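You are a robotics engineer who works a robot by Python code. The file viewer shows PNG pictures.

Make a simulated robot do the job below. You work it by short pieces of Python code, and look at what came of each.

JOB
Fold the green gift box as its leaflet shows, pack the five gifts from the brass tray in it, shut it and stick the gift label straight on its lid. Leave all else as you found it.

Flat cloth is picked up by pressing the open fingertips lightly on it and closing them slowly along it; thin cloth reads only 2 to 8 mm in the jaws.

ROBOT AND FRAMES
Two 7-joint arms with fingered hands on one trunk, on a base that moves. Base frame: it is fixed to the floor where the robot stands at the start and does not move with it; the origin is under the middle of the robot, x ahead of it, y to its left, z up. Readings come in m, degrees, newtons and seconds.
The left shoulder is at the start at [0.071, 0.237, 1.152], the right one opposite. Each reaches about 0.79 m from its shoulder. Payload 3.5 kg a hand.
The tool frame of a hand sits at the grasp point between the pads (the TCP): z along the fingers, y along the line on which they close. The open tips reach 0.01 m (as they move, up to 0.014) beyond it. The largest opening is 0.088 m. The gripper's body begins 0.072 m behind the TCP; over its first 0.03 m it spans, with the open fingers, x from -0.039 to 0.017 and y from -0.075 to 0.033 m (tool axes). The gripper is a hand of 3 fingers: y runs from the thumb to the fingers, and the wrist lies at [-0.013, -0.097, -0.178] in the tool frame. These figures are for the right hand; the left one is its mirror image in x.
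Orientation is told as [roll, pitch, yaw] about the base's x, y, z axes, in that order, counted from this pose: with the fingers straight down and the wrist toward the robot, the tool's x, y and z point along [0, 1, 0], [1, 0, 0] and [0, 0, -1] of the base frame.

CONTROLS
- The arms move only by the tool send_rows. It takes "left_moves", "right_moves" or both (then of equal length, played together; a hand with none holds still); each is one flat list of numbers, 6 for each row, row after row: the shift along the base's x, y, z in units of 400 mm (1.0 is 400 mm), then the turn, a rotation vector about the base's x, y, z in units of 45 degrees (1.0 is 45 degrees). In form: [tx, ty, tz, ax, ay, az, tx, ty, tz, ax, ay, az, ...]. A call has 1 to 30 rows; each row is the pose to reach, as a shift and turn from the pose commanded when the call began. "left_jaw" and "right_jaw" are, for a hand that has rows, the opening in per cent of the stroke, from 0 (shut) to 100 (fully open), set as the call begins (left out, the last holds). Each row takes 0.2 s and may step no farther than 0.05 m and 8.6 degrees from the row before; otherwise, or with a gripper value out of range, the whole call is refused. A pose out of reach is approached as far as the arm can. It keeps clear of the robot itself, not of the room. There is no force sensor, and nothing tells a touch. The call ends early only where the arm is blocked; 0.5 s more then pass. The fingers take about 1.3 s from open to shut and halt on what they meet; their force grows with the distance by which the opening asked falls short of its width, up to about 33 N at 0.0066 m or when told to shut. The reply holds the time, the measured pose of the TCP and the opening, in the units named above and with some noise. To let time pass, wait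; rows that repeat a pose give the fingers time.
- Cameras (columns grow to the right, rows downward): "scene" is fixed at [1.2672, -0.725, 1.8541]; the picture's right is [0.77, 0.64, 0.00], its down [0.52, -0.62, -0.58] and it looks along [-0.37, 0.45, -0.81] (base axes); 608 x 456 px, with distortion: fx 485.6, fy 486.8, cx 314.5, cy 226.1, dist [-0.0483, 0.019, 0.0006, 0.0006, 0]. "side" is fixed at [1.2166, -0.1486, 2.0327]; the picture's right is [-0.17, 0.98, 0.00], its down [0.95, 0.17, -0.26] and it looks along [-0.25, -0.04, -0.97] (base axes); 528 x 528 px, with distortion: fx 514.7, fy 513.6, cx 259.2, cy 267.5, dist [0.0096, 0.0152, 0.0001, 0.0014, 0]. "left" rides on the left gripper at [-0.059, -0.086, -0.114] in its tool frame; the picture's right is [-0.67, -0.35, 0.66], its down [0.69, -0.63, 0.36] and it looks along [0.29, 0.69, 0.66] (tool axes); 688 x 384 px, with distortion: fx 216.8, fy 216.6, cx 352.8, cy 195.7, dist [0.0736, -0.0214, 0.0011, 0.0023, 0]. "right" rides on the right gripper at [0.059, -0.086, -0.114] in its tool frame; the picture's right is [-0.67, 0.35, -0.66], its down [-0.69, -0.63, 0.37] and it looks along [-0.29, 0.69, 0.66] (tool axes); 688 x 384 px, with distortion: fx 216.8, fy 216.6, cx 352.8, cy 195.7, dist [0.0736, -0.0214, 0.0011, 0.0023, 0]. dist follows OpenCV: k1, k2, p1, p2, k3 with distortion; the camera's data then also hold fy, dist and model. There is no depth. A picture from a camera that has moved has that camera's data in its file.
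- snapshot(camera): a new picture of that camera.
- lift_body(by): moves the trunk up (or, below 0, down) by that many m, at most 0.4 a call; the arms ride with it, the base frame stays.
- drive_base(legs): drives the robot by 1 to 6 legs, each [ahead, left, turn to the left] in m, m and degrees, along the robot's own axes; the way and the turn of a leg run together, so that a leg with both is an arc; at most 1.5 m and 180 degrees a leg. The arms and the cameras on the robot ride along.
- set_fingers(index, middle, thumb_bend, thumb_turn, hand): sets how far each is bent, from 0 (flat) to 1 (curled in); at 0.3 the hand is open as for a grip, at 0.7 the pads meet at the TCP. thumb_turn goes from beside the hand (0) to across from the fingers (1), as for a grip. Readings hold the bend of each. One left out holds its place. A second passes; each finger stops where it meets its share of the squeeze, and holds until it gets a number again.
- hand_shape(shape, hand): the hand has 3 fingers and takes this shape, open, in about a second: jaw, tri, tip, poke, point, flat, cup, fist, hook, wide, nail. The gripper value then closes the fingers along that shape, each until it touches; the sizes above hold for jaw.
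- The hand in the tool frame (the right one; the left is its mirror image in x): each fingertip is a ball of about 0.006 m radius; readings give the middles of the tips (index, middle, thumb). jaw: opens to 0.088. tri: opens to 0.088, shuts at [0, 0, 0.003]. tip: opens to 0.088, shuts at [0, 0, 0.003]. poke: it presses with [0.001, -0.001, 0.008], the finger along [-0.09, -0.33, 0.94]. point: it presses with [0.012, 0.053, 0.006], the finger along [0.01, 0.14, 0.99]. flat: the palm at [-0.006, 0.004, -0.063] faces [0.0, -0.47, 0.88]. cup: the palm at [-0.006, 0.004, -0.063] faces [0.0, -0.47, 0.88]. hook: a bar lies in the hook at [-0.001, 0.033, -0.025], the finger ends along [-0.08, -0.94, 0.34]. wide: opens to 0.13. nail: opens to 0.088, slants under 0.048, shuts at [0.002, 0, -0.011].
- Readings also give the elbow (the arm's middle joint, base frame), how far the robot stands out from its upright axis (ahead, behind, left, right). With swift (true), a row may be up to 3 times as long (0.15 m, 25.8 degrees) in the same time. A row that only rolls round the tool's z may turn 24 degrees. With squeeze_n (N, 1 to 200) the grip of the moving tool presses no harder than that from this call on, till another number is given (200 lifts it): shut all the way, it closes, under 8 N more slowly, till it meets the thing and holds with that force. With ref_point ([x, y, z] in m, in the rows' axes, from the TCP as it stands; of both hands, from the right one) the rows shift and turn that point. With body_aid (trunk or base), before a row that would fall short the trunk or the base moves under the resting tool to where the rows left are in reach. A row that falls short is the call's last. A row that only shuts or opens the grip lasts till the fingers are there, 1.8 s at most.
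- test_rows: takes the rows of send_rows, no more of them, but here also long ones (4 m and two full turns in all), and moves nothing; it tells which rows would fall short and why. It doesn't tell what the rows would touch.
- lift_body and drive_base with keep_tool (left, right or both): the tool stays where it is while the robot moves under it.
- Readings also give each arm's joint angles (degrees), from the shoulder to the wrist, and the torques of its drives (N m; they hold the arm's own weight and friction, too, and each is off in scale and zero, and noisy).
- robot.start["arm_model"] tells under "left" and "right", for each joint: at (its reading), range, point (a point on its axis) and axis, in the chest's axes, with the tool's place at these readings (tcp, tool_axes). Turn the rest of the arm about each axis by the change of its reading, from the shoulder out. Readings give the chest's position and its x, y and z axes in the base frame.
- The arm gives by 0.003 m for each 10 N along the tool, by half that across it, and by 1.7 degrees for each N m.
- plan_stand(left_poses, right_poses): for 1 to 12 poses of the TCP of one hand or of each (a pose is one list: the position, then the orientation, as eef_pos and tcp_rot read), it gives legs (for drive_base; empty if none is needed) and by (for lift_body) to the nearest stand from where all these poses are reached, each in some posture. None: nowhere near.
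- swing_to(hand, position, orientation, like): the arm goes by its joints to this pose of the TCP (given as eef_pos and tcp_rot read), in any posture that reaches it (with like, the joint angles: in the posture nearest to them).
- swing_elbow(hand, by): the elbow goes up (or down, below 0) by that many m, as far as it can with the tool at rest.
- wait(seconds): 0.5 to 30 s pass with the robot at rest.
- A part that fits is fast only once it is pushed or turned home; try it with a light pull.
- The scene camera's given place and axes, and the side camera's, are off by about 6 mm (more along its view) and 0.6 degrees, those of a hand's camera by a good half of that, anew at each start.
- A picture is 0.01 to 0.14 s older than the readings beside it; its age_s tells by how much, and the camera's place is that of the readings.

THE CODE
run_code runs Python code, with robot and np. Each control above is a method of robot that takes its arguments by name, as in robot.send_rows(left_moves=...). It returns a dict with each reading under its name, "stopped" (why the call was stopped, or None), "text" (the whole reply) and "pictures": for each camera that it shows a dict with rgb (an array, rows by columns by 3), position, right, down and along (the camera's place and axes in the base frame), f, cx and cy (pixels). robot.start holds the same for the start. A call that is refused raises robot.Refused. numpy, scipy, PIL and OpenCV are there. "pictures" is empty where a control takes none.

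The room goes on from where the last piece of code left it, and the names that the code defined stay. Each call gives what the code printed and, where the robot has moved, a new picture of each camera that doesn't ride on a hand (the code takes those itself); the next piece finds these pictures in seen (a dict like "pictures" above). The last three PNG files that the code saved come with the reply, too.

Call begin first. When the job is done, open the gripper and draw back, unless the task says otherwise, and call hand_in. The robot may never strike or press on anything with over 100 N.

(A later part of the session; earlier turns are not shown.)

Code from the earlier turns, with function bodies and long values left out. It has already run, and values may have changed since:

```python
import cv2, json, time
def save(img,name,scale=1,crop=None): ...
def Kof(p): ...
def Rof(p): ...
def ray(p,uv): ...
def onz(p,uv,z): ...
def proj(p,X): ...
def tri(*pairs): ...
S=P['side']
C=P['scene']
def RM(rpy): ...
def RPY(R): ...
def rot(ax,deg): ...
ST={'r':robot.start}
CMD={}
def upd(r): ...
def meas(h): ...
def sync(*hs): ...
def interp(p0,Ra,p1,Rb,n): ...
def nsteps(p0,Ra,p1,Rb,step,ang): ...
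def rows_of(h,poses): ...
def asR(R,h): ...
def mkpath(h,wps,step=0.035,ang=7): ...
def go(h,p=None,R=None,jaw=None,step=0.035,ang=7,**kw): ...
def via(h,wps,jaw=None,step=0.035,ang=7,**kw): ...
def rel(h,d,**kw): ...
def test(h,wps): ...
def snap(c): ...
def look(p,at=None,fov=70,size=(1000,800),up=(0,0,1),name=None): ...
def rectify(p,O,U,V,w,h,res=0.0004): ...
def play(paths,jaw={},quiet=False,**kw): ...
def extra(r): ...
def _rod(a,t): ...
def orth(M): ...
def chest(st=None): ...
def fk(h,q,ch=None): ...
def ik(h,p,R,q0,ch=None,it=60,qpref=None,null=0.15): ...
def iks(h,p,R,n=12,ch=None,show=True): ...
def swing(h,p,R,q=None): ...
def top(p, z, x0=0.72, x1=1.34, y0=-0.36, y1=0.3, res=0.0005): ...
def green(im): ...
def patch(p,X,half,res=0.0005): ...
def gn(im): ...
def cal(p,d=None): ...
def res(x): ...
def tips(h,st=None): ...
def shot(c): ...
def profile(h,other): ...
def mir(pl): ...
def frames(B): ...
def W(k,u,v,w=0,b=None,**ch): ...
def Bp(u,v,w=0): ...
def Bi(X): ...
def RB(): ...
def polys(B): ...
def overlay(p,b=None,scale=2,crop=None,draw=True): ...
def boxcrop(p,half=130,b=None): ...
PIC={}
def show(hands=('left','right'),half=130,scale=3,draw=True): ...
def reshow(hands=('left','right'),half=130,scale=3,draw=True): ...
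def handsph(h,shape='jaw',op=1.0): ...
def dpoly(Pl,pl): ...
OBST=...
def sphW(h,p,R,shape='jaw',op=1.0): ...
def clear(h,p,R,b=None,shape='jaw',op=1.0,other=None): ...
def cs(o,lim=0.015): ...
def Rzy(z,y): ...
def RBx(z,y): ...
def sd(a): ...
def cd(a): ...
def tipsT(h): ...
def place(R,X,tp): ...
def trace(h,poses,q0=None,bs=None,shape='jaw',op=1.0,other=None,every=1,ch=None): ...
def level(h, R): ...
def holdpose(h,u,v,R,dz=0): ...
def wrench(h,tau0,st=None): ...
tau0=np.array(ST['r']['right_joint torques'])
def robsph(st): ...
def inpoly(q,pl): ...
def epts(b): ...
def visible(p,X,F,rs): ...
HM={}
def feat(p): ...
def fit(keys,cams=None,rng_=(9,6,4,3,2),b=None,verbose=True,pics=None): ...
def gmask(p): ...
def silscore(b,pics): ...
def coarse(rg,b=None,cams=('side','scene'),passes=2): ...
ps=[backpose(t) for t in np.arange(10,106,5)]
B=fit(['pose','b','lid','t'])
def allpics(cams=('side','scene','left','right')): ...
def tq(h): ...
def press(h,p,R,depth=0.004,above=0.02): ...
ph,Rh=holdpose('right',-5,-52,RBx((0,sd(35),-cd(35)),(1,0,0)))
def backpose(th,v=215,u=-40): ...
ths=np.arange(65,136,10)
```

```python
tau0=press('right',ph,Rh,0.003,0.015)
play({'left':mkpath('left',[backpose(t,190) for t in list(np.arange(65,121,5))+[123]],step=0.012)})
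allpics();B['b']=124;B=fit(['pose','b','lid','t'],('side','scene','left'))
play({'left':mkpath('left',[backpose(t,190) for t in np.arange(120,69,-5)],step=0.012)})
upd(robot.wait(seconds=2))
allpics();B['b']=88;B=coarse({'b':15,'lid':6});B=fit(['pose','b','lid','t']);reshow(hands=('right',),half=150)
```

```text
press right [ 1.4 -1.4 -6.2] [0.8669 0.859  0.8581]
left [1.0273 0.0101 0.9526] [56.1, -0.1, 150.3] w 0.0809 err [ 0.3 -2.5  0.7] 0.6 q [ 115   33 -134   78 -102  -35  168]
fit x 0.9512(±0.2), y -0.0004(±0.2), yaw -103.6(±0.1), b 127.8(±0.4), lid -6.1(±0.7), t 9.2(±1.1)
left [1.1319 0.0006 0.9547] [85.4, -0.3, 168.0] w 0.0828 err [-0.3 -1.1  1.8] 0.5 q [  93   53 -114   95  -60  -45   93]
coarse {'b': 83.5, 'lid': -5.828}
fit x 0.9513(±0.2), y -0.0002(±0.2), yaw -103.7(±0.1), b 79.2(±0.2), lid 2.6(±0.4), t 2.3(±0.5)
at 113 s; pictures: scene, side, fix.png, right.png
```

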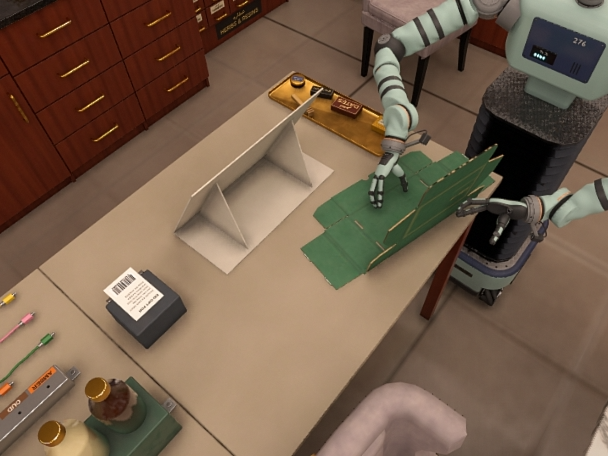

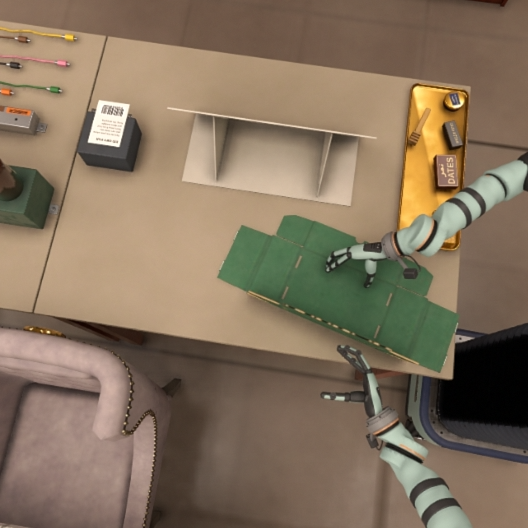

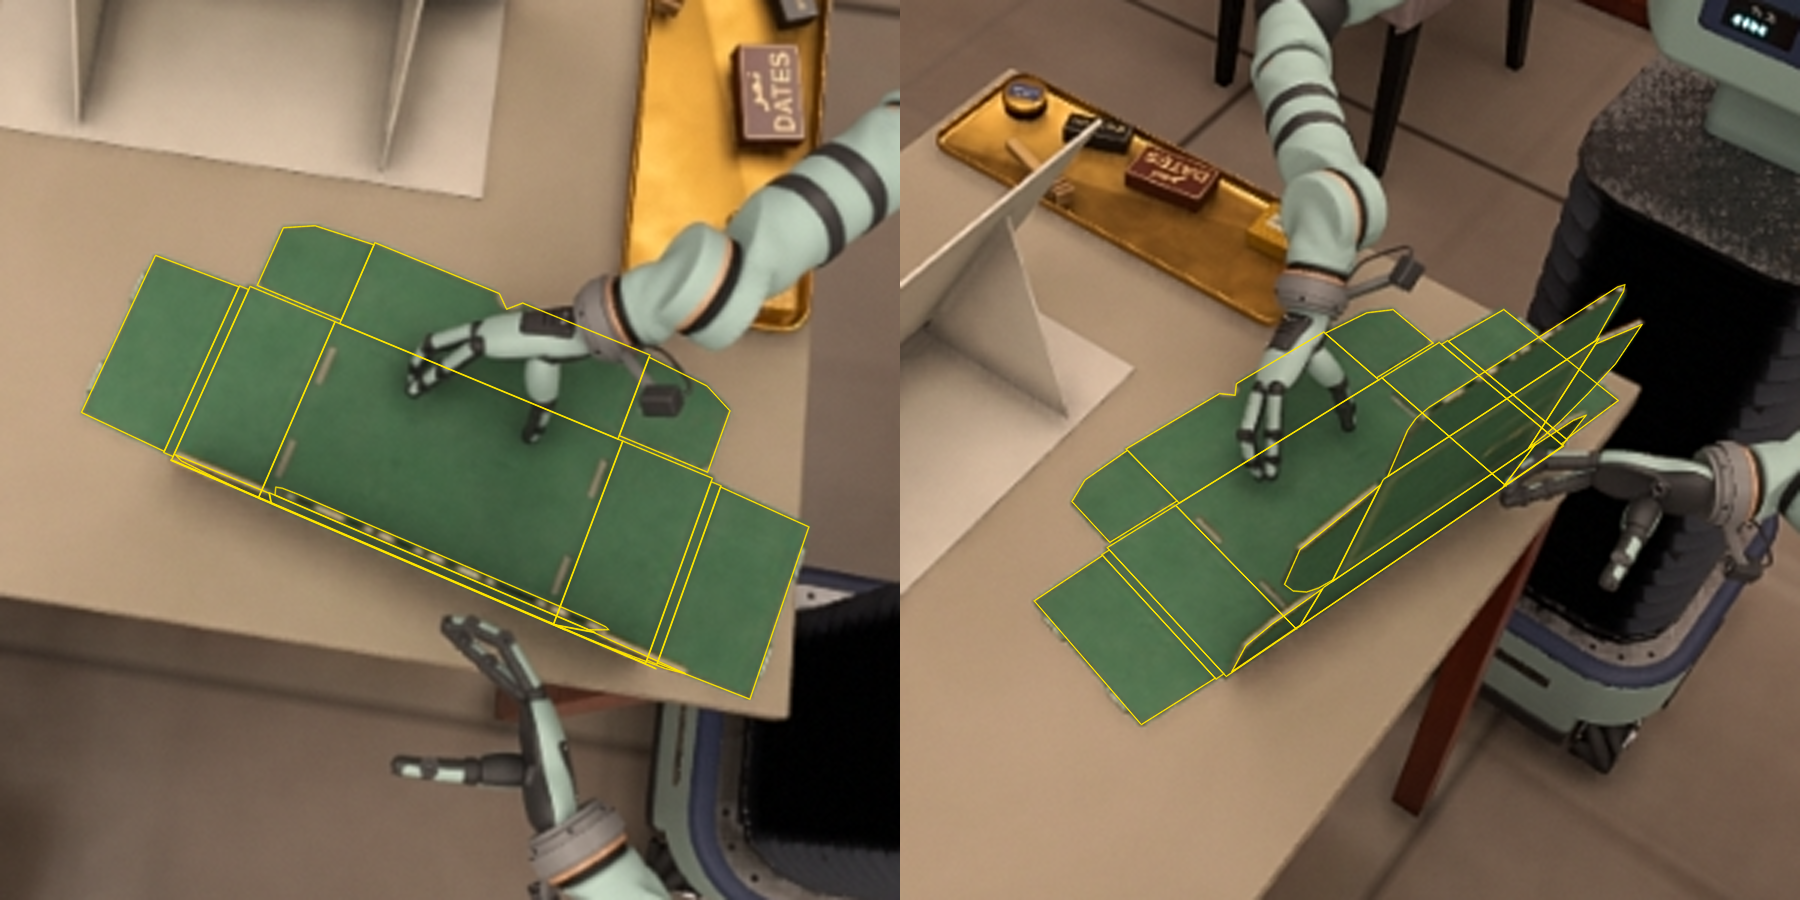

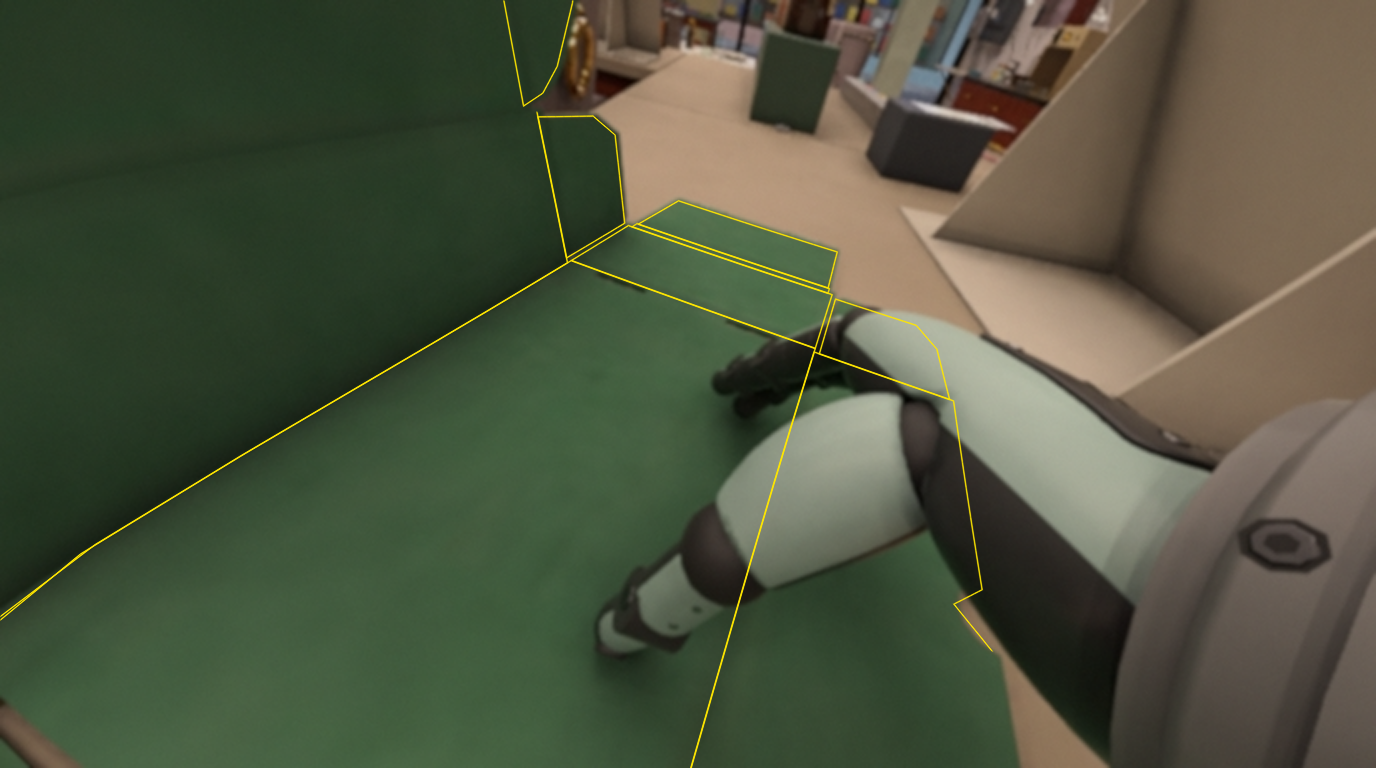

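```python
upd(robot.wait(seconds=15));allpics(('side','scene','right'));B.update(lid=0,t=0);B=fit(['b']);
rel('right',(0,0,0.02),quiet=True)
ph,Rh=holdpose('right',0,-112,RBx((0,sd(30),-cd(30)),(1,0,0)))
for th in (135,140,145): print(th,cs(clear('right',ph,Rh,dict(B,b=th)),0.03))
r=upd(robot.swing_elbow(hand='left',by=-0.1));print(extra(r),r['left_joint angles'],r['left_elbow'])
def backpose(th,v=190,u=-40):
    pitch=np.interp(th,[0,40,90,145],[25,12,-15,-45]);yaw=np.interp(th,[0,45,90,145],[25,10,-5,-15])
    R=RB()@rot('z',yaw)@Rzy((cd(pitch),0,sd(pitch)),(0,-1,0))
    return place(R,W('b',u,v,-9.5,b=dict(B,b=th)),tipsT('left')[:2].mean(0)),R
ths=np.arange(75,146,10);trace('left',[backpose(t) for t in ths],None,[dict(B,b=t) for t in ths],other=sphW('right',ph,Rh))
trace('right',[(ph,Rh)])
print(robot.test_rows(left_moves=rows_of('left',[backpose(t) for t in ths]))['text'])
```

```text
fit b 79.6(±0.1)
135 {'base': 22, 'f': 1, 'lid': 20, 't': 18, 'dl': 23, 'table': 4}
140 {'base': 22, 'f': 1, 'lid': 0, 't': -4, 'dl': 8, 'table': 4}
145 {'base': 22, 'f': 1, 'lid': -13, 't': -21, 'dl': 0, 'table': 4}
 [67.1, 55.3, -76.3, 95.4, -73.9, -18.6, 72.8] [1.475, 0.3281, 1.0771]
0 [1.123 0.003 0.956] [ 63  53 -68  95 -73  -9  64] e0.000 elb [1.47 0.33 1.06] {'lid': -3, 'dl': 11}
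1 [1.104 0.005 0.962] [ 67  52 -70  94 -59  -2  53] e0.000 elb [1.46 0.32 1.07] {'lid': 0}
2 [1.084 0.007 0.964] [ 75  52 -77  93 -47   0  48] e0.000 elb [1.45 0.3  1.1 ] {'lid': 1}
3 [1.065 0.01  0.962] [ 83  50 -84  91 -38   3  46] e0.000 elb [1.43 0.29 1.13] {'lid': 0}
4 [1.046 0.013 0.957] [ 89  47 -90  88 -31   6  46] e0.000 elb [1.41 0.28 1.15] {'lid': -1}
5 [1.028 0.016 0.949] [ 93  44 -95  84 -28  11  46] e0.000 elb [1.39 0.27 1.16] {'lid': -1}
6 [1.012 0.019 0.938] [ 96  39 -98  78 -27  18  48] e0.000 elb [1.36 0.26 1.17] {'lid': -1}
7 [0.998 0.02  0.925] [ 97  35 -99  71 -30  25  50] e0.000 elb [1.34 0.26 1.17] {'lid': -1}
0 [0.846 0.026 0.865] [ 46  55 -43  96  55 -53  88] e0.000 elb [0.61 0.39 1.02] {'f': 1, 'table': 4}
every row is in reach
left fingertips at the last pose, as now bent (base frame): [[0.956, 0.044, 0.921], [0.95, 0.035, 0.93], [1.041, -0.006, 0.925]]
at 133 s; pictures: scene, side
```

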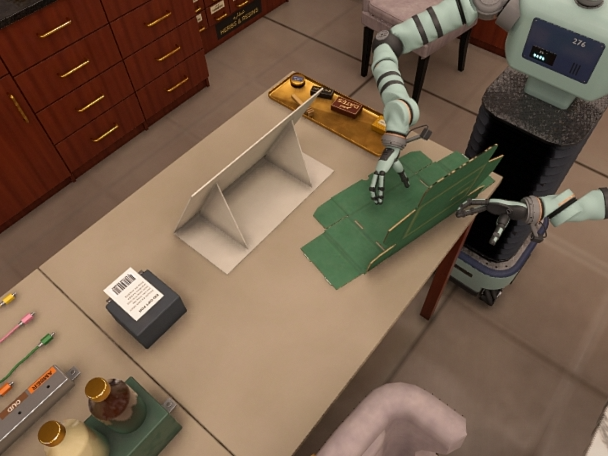

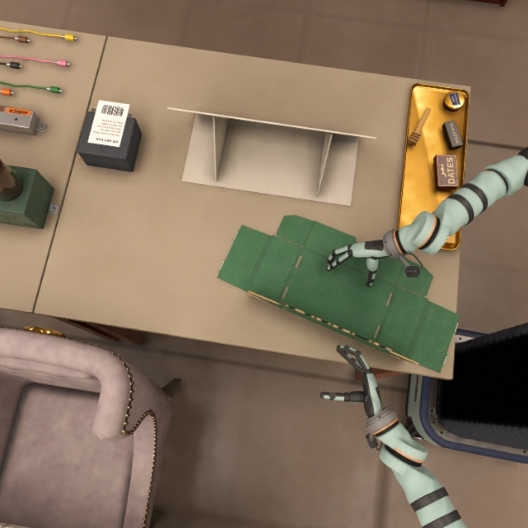

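```python
ph,Rh=holdpose('right',0,-115,RBx((0,sd(38),-cd(38)),(1,0,0)))
tau0=press('right',ph,Rh,0.003,0.015)
for top_,dw in ((123,20),(135,0.5)):
    play({'left':mkpath('left',[backpose(t) for t in list(np.arange(75,top_-1,5))+[top_]],step=0.015)})
    upd(robot.wait(seconds=dw))
    allpics();B['b']=top_;B=fit(['pose','b'],('side','scene'))
    play({'left':mkpath('left',[backpose(t) for t in np.arange(top_-5,69,-5)],step=0.015)},quiet=True)
    allpics();B['b']=85;B=coarse({'b':15},passes=1);B=fit(['pose','b'])
reshow(hands=('right',),half=150)
```

```text
press right [ 0.5 -0.4 -4.8] [0.868  0.858  0.8584]
left [1.0308 0.0122 0.9531] [56.7, -0.1, 155.0] w 0.082 err [-0.8 -3.5  1.9] 0.4 q [ 109   39 -120   83 -109  -20  159]
fit x 0.9506(±0.2), y -0.0001(±0.3), yaw -103.4(±0.1), b 122.8(±0.1)
coarse {'b': 98.5}
fit x 0.9514(±0.2), y 0.0004(±0.2), yaw -103.5(±0.1), b 99.1(±0.1)
left [1.0109 0.018  0.9388] [50.8, -0.3, 153.1] w 0.0844 err [-1.4 -0.4  0.3] 0.5 q [ 122   23 -146   78  -86  -42  172]
fit x 0.9480(±0.2), y 0.0005(±0.2), yaw -103.2(±0.1), b 131.2(±0.2)
coarse {'b': 100.0}
fit x 0.9479(±0.2), y 0.0006(±0.2), yaw -103.2(±0.1), b 104.4(±0.1)
at 174 s; pictures: scene, side, fix.png, right.png
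```

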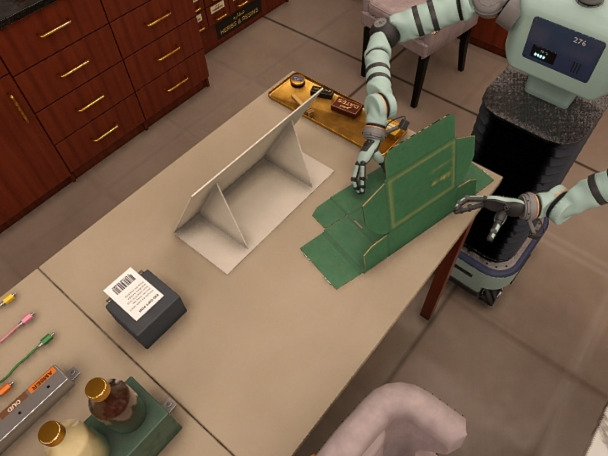

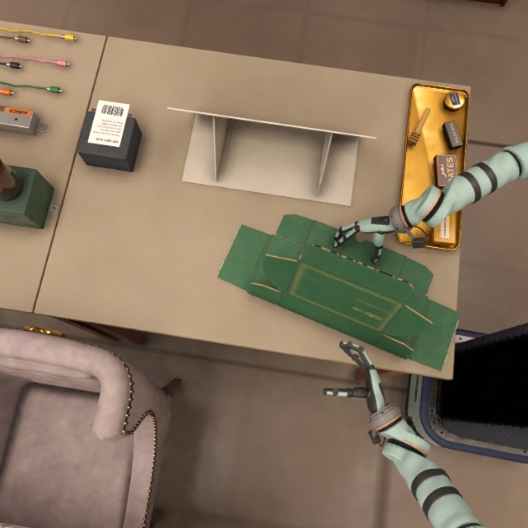

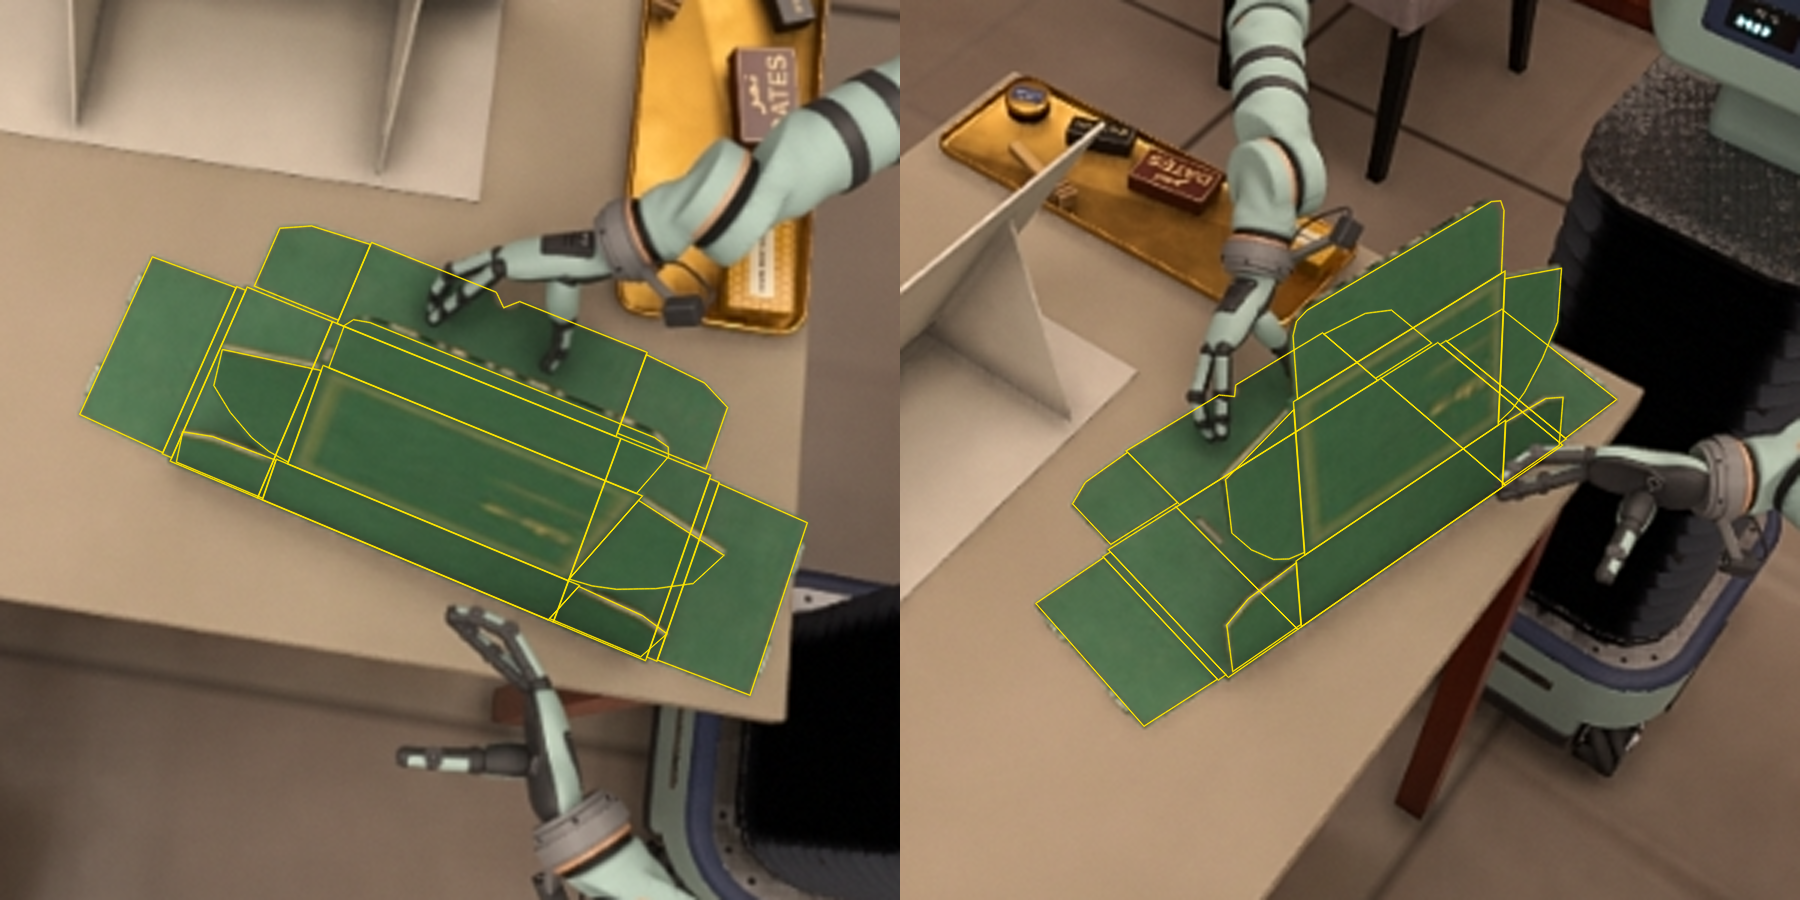

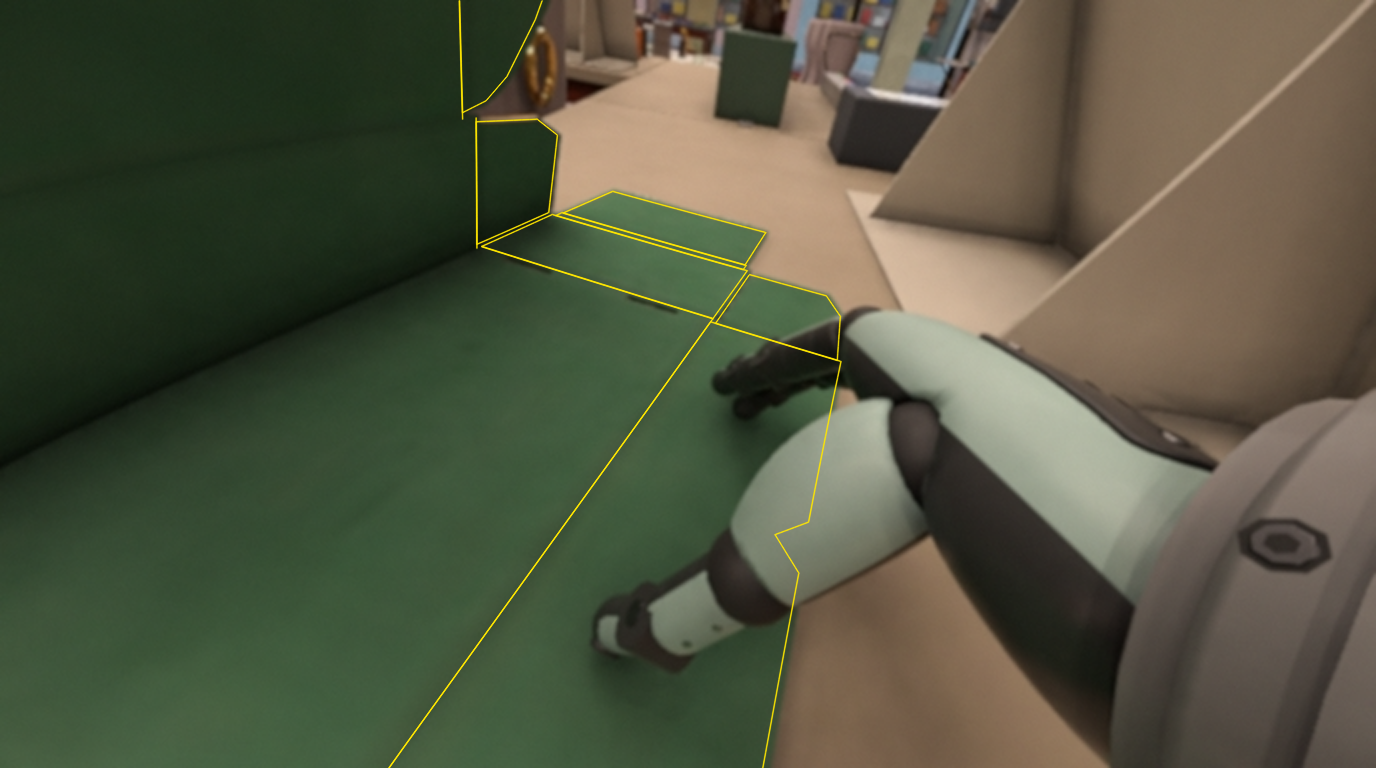

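```python
def strad(th,u=-118,v=240,off=8.0):
    # fingertips on the inner side of the near dust flap
    Rp=frames(dict(B,b=th))['b'][0]
    R=Rp@rot('y',-0)@Rzy((cd(20),-sd(20),0),(0,0,1))
    return place(R,W('b',u,v,off,b=dict(B,b=th)),(0.002,0.049,0.0025)),R
r=upd(robot.swing_elbow(hand='left',by=-0.1));print(extra(r),r['left_joint angles'],r['left_elbow'])
uB=RB()[:,0];vB=RB()[:,1]
p1,R1=strad(104,off=35)
wp=[(CMD['left'][0]-0.20*uB+[0,0,0.03],CMD['left'][1]),(p1-0.10*uB,R1),(p1,R1)]
path=mkpath('left',wp);q=trace('left',path,every=2,other=sphW('right',ph,Rh))
ths=np.arange(104,59,-11);trace('left',[strad(t) for t in ths],q,[dict(B,b=t) for t in ths],other=sphW('right',ph,Rh))
print(robot.test_rows(left_moves=rows_of('left',wp+[strad(t) for t in ths]))['text'])
```

```text
[71.5, 55.1, -82.5, 96.3, -67.1, -23.2, 71.3] [1.4627, 0.3227, 1.0938]
0 [1.132 0.038 0.958] [ 63  58 -74 105 -56 -21  53] e0.000 elb [1.49 0.34 1.07] {}
2 [1.147 0.103 0.968] [ 51  64 -65 121 -39 -23  30] e0.000 elb [1.52 0.39 1.06] {}
4 [1.162 0.168 0.978] [ 38  69 -55 134 -29 -26  17] e0.000 elb [1.55 0.44 1.05] {}
6 [1.14  0.201 0.99 ] [ 42  69 -57 141  -4 -38   0] e0.030 elb [1.55 0.42 1.05] {}
8 [1.08  0.203 1.005] [ 57  54 -59 141  30 -64  -9] e0.026 elb [1.48 0.35 1.04] {}
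10 [1.042 0.171 1.012] [ 65  45 -59 133  43 -70 -13] e0.000 elb [1.44 0.31 1.05] {}
12 [1.027 0.106 1.012] [ 69  43 -59 119  45 -59 -22] e0.000 elb [1.42 0.3  1.07] {'dl': 0}
0 [1.052 0.1   1.019] [ 69  48 -58 120  47 -55 -25] e0.000 elb [1.44 0.31 1.08] {'lid': 4, 'dl': -9}
1 [1.083 0.093 1.015] [ 62  54 -54 120  44 -39 -26] e0.000 elb [1.48 0.34 1.06] {'lid': 4, 'dl': -9}
2 [1.113 0.086 1.006] [ 54  58 -51 118  39 -22 -26] e0.000 elb [1.5  0.36 1.05] {'lid': 4, 'dl': -9}
3 [1.14  0.08  0.991] [ 47  60 -49 114  32  -6 -24] e0.000 elb [1.52 0.39 1.04] {'lid': 4, 'dl': -9}
4 [1.164 0.074 0.971] [ 40  59 -46 108  25  10 -22] e0.000 elb [1.52 0.41 1.02] {'lid': 4, 'dl': -9}
every row is in reach
left fingertips at the last pose, as now bent (base frame): [[1.12, 0.083, 0.992], [1.125, 0.075, 1.004], [1.206, 0.061, 0.946]]
at 177 s; pictures: scene, side
```

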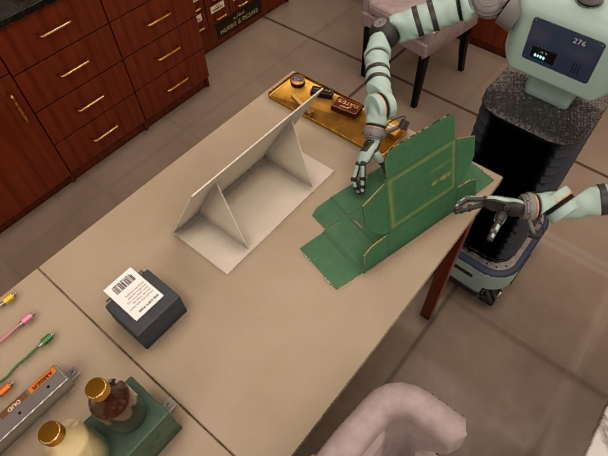

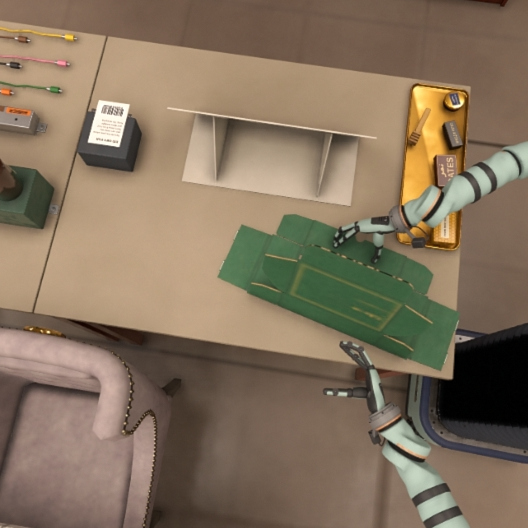

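```python
def strad(th,u=-128,v=245,off=7.0):
    Rp=frames(dict(B,b=th))['b'][0]
    R=Rp@rot('z',-20)@Rzy((cd(20),0,-sd(20)),(0,0,1))
    return place(R,W('b',u,v,off,b=dict(B,b=th)),(0.002,0.049,0.0025)),R
p1,R1=strad(104,off=18)
pa,_=strad(104,u=-200,off=-40);pb,_=strad(104,u=-200,off=18)
wp=[(CMD['left'][0]-0.13*uB+[0,0,0.03],CMD['left'][1]),(pa,R1),(pb,R1),(p1,R1)]
path=mkpath('left',wp);q=trace('left',path,every=2,other=sphW('right',ph,Rh))
ths=np.arange(104,59,-11);trace('left',[strad(t) for t in ths],q,[dict(B,b=t) for t in ths],other=sphW('right',ph,Rh))
print(robot.test_rows(left_moves=rows_of('left',wp+[strad(t) for t in ths]))['text'])
```

```text
0 [1.131 0.037 0.96 ] [ 64  58 -74 105 -55 -21  52] e0.000 elb [1.49 0.34 1.07] {}
2 [1.146 0.101 0.975] [ 53  65 -65 121 -37 -23  29] e0.000 elb [1.52 0.39 1.06] {}
4 [1.146 0.143 0.994] [ 53  68 -64 134  -9 -38  11] e0.000 elb [1.53 0.39 1.08] {}
6 [1.13  0.165 1.017] [ 57  60 -59 141  23 -69  -1] e0.014 elb [1.5  0.36 1.06] {}
8 [1.114 0.186 1.04 ] [  60   43  -52  141   47 -107    2] e0.036 elb [1.43 0.32 1.03] {}
10 [1.059 0.199 1.026] [  59   28  -56  139   43 -117    3] e0.000 elb [1.36 0.31 0.99] {}
12 [1.048 0.152 1.026] [  62   29  -54  130   40 -105   -3] e0.000 elb [1.36 0.3  1.  ] {'dl': 10}
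13 [1.043 0.129 1.026] [ 63  29 -54 125  39 -99  -6] e0.000 elb [1.36 0.3  1.01] {'dl': 10}
0 [1.053 0.127 1.028] [ 63  31 -53 126  40 -98  -7] e0.000 elb [1.37 0.3  1.01] {'lid': 11, 'dl': 0}
1 [1.086 0.119 1.026] [ 57  39 -48 129  37 -84  -6] e0.000 elb [1.42 0.32 1.01] {'lid': 11, 'dl': 0}
2 [1.117 0.111 1.017] [ 50  46 -43 130  33 -68  -5] e0.000 elb [1.46 0.36 1.  ] {'lid': 11, 'dl': 0}
3 [1.147 0.104 1.002] [ 42  51 -38 129  29 -52  -3] e0.000 elb [1.49 0.39 1.  ] {'lid': 11, 'dl': 0}
4 [1.173 0.098 0.982] [ 34  54 -34 125  23 -35  -1] e0.000 elb [1.51 0.43 0.98] {'lid': 11, 'dl': 0}
every row is in reach
left fingertips at the last pose, as now bent (base frame): [[1.125, 0.091, 0.996], [1.131, 0.084, 1.008], [1.219, 0.101, 0.964]]
at 180 s; pictures: scene, side
```

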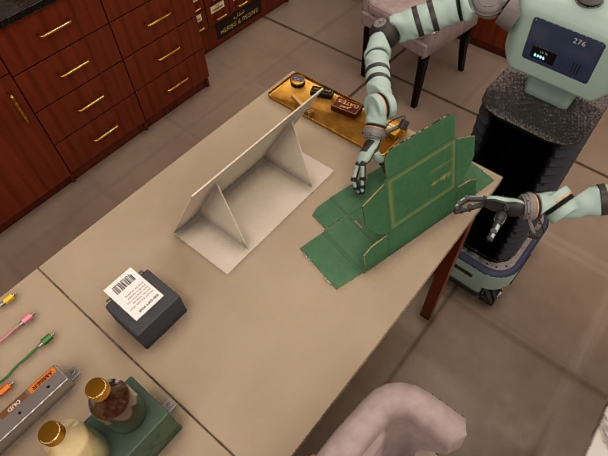

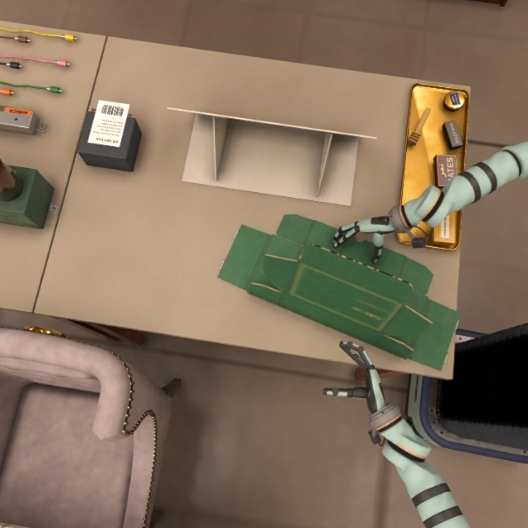

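```python
r=via('left',wp)
def mb(keys=('b',),cams=('side','scene','right')):
    global B
    allpics(cams);B=coarse({keys[0]:15},passes=1);B=fit(list(keys))
if r['ok']:
  for lo,dw in ((72,2),):
    play({'left':mkpath('left',[strad(t) for t in list(np.arange(100,lo+1,-5))+[lo]],step=0.02)})
    upd(robot.wait(seconds=dw));allpics(('side','scene'))
    play({'left':mkpath('left',[strad(t) for t in np.arange(lo+5,106,5)]+[strad(106,off=14)],step=0.02)})
    B['b']=lo;B=fit(['b','dl'])
    B['b']=96;B['dl']=0;mb(('b','dl'))
reshow(hands=('right',),half=150)
```

```text
left [1.0421 0.1267 1.0255] [75.6, 19.9, -173.4] w 0.0878 err [-0.5 -2.3 -0.1] 0.3 q [ 140   27 -130  125   35  -69   70]
left [1.1449 0.1036 1.0037] [65.1, -10.3, -174.2] w 0.0849 err [ 0.5 -1.5 -0.3] 0.2 q [ 113   62 -124  130   -8  -59   83]
left [1.0402 0.1286 1.0264] [76.4, 22.0, -173.2] w 0.0876 err [-0.3 -0.9  0.3] 0.3 q [ 135   30 -125  125   39  -72   61]
fit b 68.6(±0.1), dl 0.0(±0.7)
coarse {'b': 88.5}
fit b 88.5(±0.1), dl -2.0(±0.9)
at 194 s; pictures: scene, side, fix.png, right.png
```

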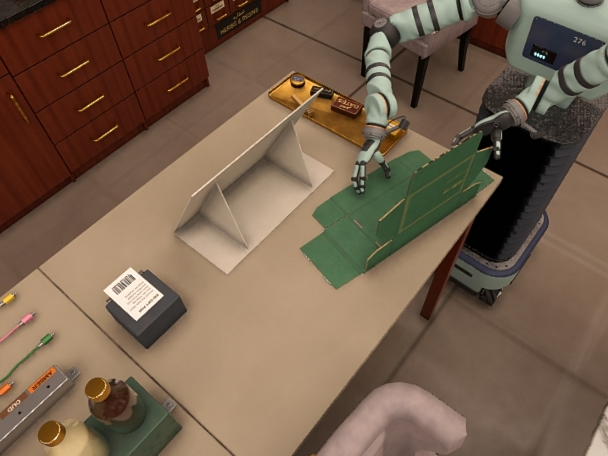

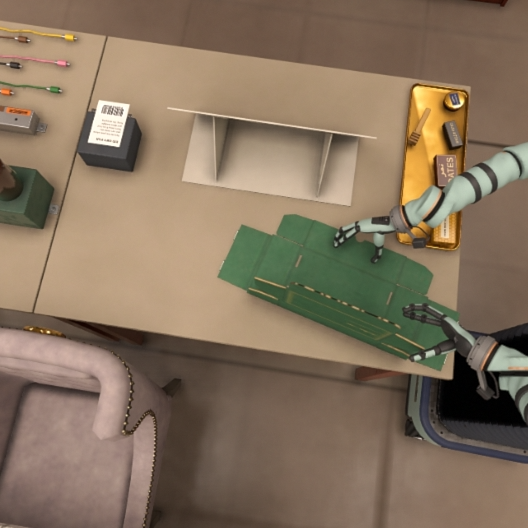

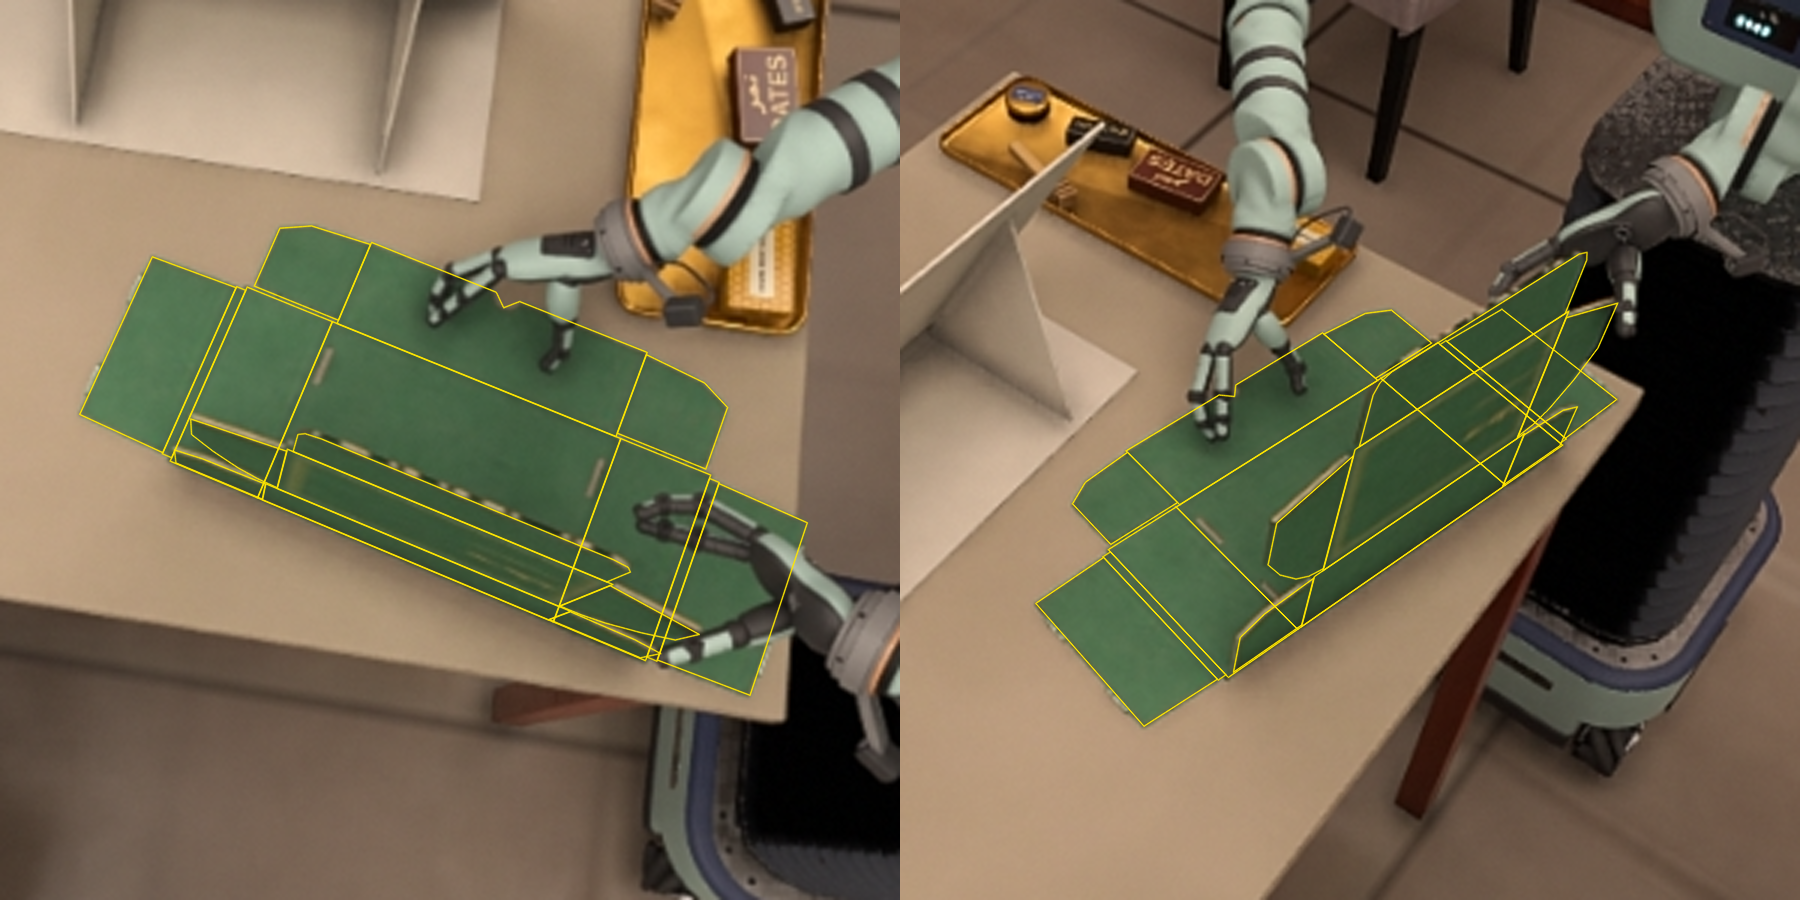

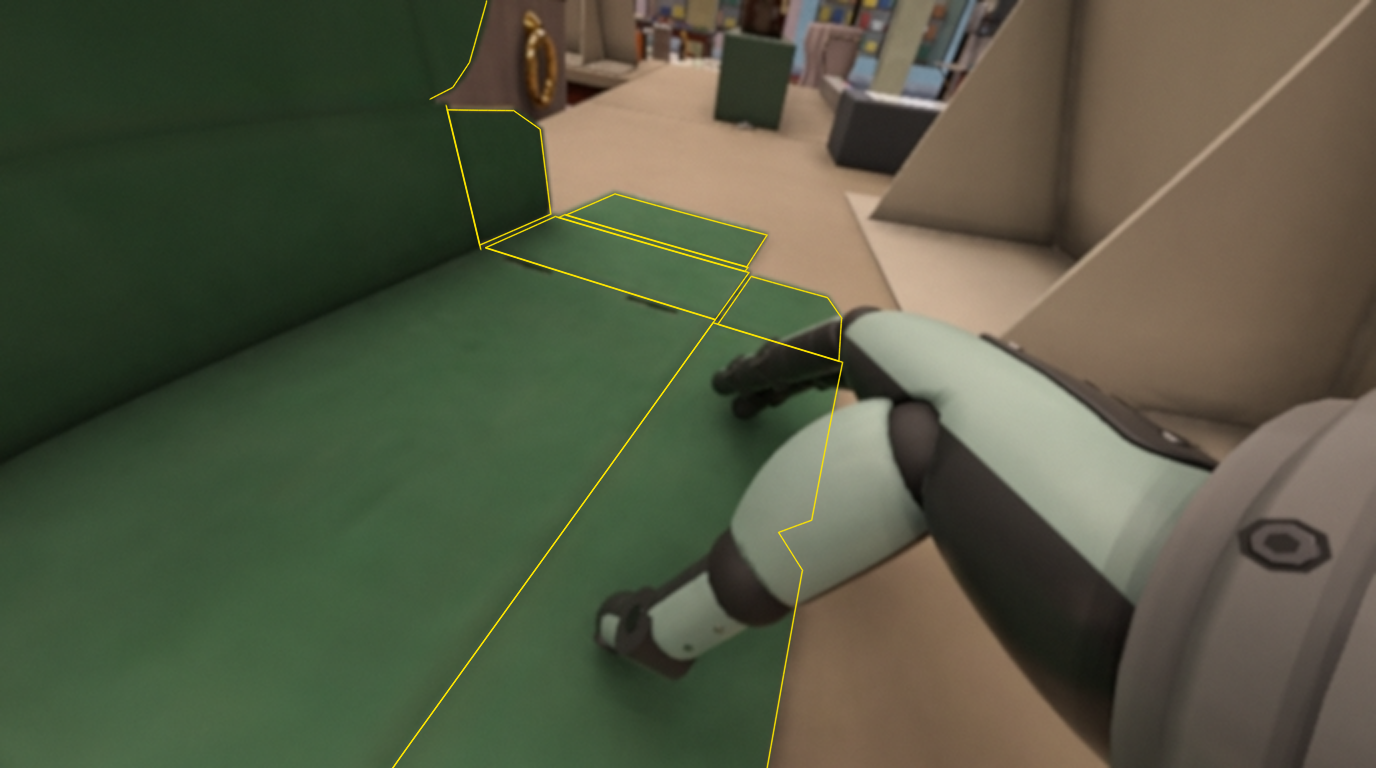

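```python
B['dl']=0
rel('right',(0,0,0.04))
r=upd(robot.drive_base(legs=[[-0.14,0.0,0]]));print(r['robot x, y, heading'],extra(r),r['stopped']);sync()
Sc=cal(dict(S,cam='side'));Cc=cal(dict(C,cam='scene'))
print('table',onz(Sc,[(452.5,378.5),(470.5,86),(33,312)],0.850))
print('tray',onz(Sc,[(397,238),(462,245),(430,247.5),(411,86),(468,92)],0.862))
print('stand',onz(Sc,[(351,205),(183,181)],0.853))
r=upd(robot.swing_elbow(hand='left',by=-0.1));print(extra(r),r['left_joint angles'],r['left_elbow'])
# holding pose for the left hand
def lhold(u=0,v=15,tilt=8): return holdpose('left',u,v,RBx((0,sd(tilt),-cd(tilt)),(1,0,0)))
go('left',jaw=100,quiet=True)
pl_,Rl=lhold()
print(cs(clear('left',pl_,Rl),0.04),cs(clear('left',pl_,Rl,dict(B,f=125)),0.04))
ph,Rh=holdpose('right',-40,-20,RBx((0,sd(20),-cd(20)),(1,0,0)));print(cs(clear('right',ph,Rh),0.04));trace('right',[(ph,Rh)]);
```

```text
right [0.8413 0.0272 0.9012] [37.7, -4.4, -103.4] w 0.0823 err [-0.3  0.6 -0. ] 0.3 q [ 47  61 -44  99  59 -44  88]
[1.0543, 0.7698, -90.2]  None
table [[ 1.094   0.2822  0.85  ]
 [ 0.3345  0.2686  0.85  ]
 [ 1.1105 -0.689   0.85  ]]
tray [[0.7883 0.1218 0.862 ]
 [0.7789 0.276  0.862 ]
 [0.7984 0.2016 0.862 ]
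 [0.3697 0.1131 0.862 ]
 [0.3621 0.2594 0.862 ]]
stand [[ 0.7198  0.0038  0.853 ]
 [ 0.7292 -0.4149  0.853 ]]
 [110.4, 40.2, -100.2, 125.5, 43.6, -83.8, 36.4] [1.3425, 0.4083, 1.2473]
{'base': -1, 'lid': 28, 't': 40, 'dl': 28, 'table': 2} {'base': -1, 'f': 26, 'lid': 28, 't': 40, 'dl': 28, 'table': 2}
{'base': -1, 'sl': 26, 'table': 2}
0 [0.942 0.043 0.863] [ 72  25 -49  47  56 -55  72] e0.000 elb [0.78 0.42 1.05] {'base': -1, 'table': 2}
at 201 s; pictures: scene, side
```

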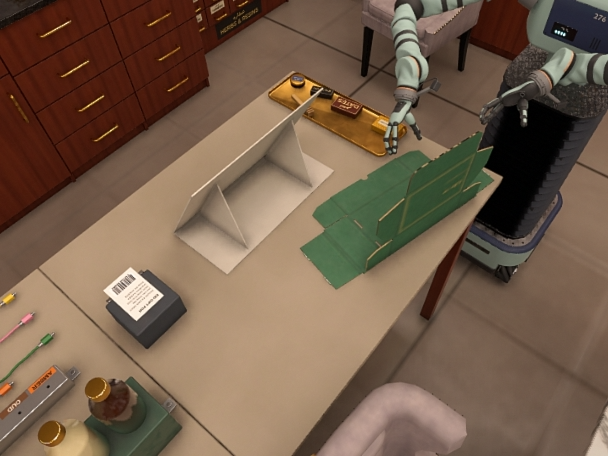

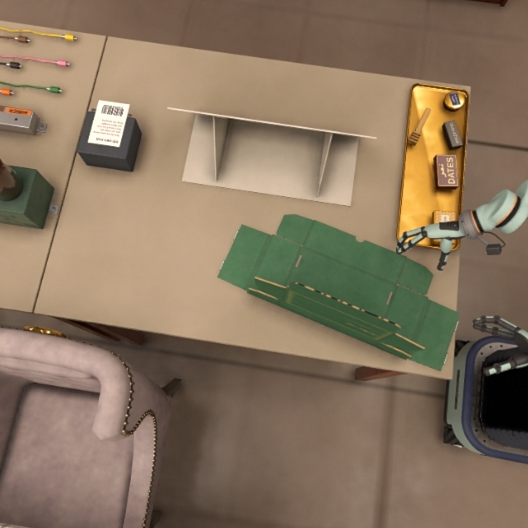

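```python
OBST['table']=((0.335,-0.72,0.78),(1.096,0.281,0.85));OBST['leaflet']=((0.54,-0.425,0.85),(0.695,0.005,1.11))
go('right',CMD['right'][0]+[0.02,0,0.04],jaw=100,quiet=True)
ph,Rh=holdpose('right',-40,-20,RBx((0,sd(20),-cd(20)),(1,0,0)))
tau0=press('right',ph,Rh,0.002,0.05)
def slide(h,x,y,yaw,step=0.012,ang=3):
    p0,Ra=CMD[h];c=np.array([B['x'],B['y'],0]);d=np.array([x,y,0])-c;da=yaw-B['yaw']
    n=int(max(1,np.ceil((np.linalg.norm(d)+np.radians(abs(da))*np.linalg.norm((p0-c)[:2]))/step),np.ceil(abs(da)/ang)))
    path=[(c+d*s+rot('z',da*s)@(p0-c),rot('z',da*s)@Ra) for s in np.arange(1,n+1)/n]
    r=play({h:path});B.update(x=x,y=y,yaw=yaw);return r
def mpose(rg=0.02,cams=('side','scene'),keys=()):
    global B
    allpics(cams);B=coarse({'x':rg,'y':rg,'yaw':rg*300});B=fit(['pose']+list(keys))
slide('right',0.975,0.06,-104);mpose(0.04,keys=['b']);reshow(hands=(),half=150)
```

```text
press right [-0.2  3.2 -3.2] [0.865  0.8598 0.8593]
right [0.9678 0.0997 0.8653] [19.8, -2.7, -103.8] w 0.0788 err [-1.7 -2.8  4.7] 0.2 q [ 68  33 -56  72  53 -66  95]
coarse {'x': 0.951, 'y': 0.002, 'yaw': -102.8}
fit x 0.9488(±0.2), y 0.0014(±0.3), yaw -103.3(±0.1), b 88.8(±0.1)
at 209 s; pictures: scene, side, fix.png
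```

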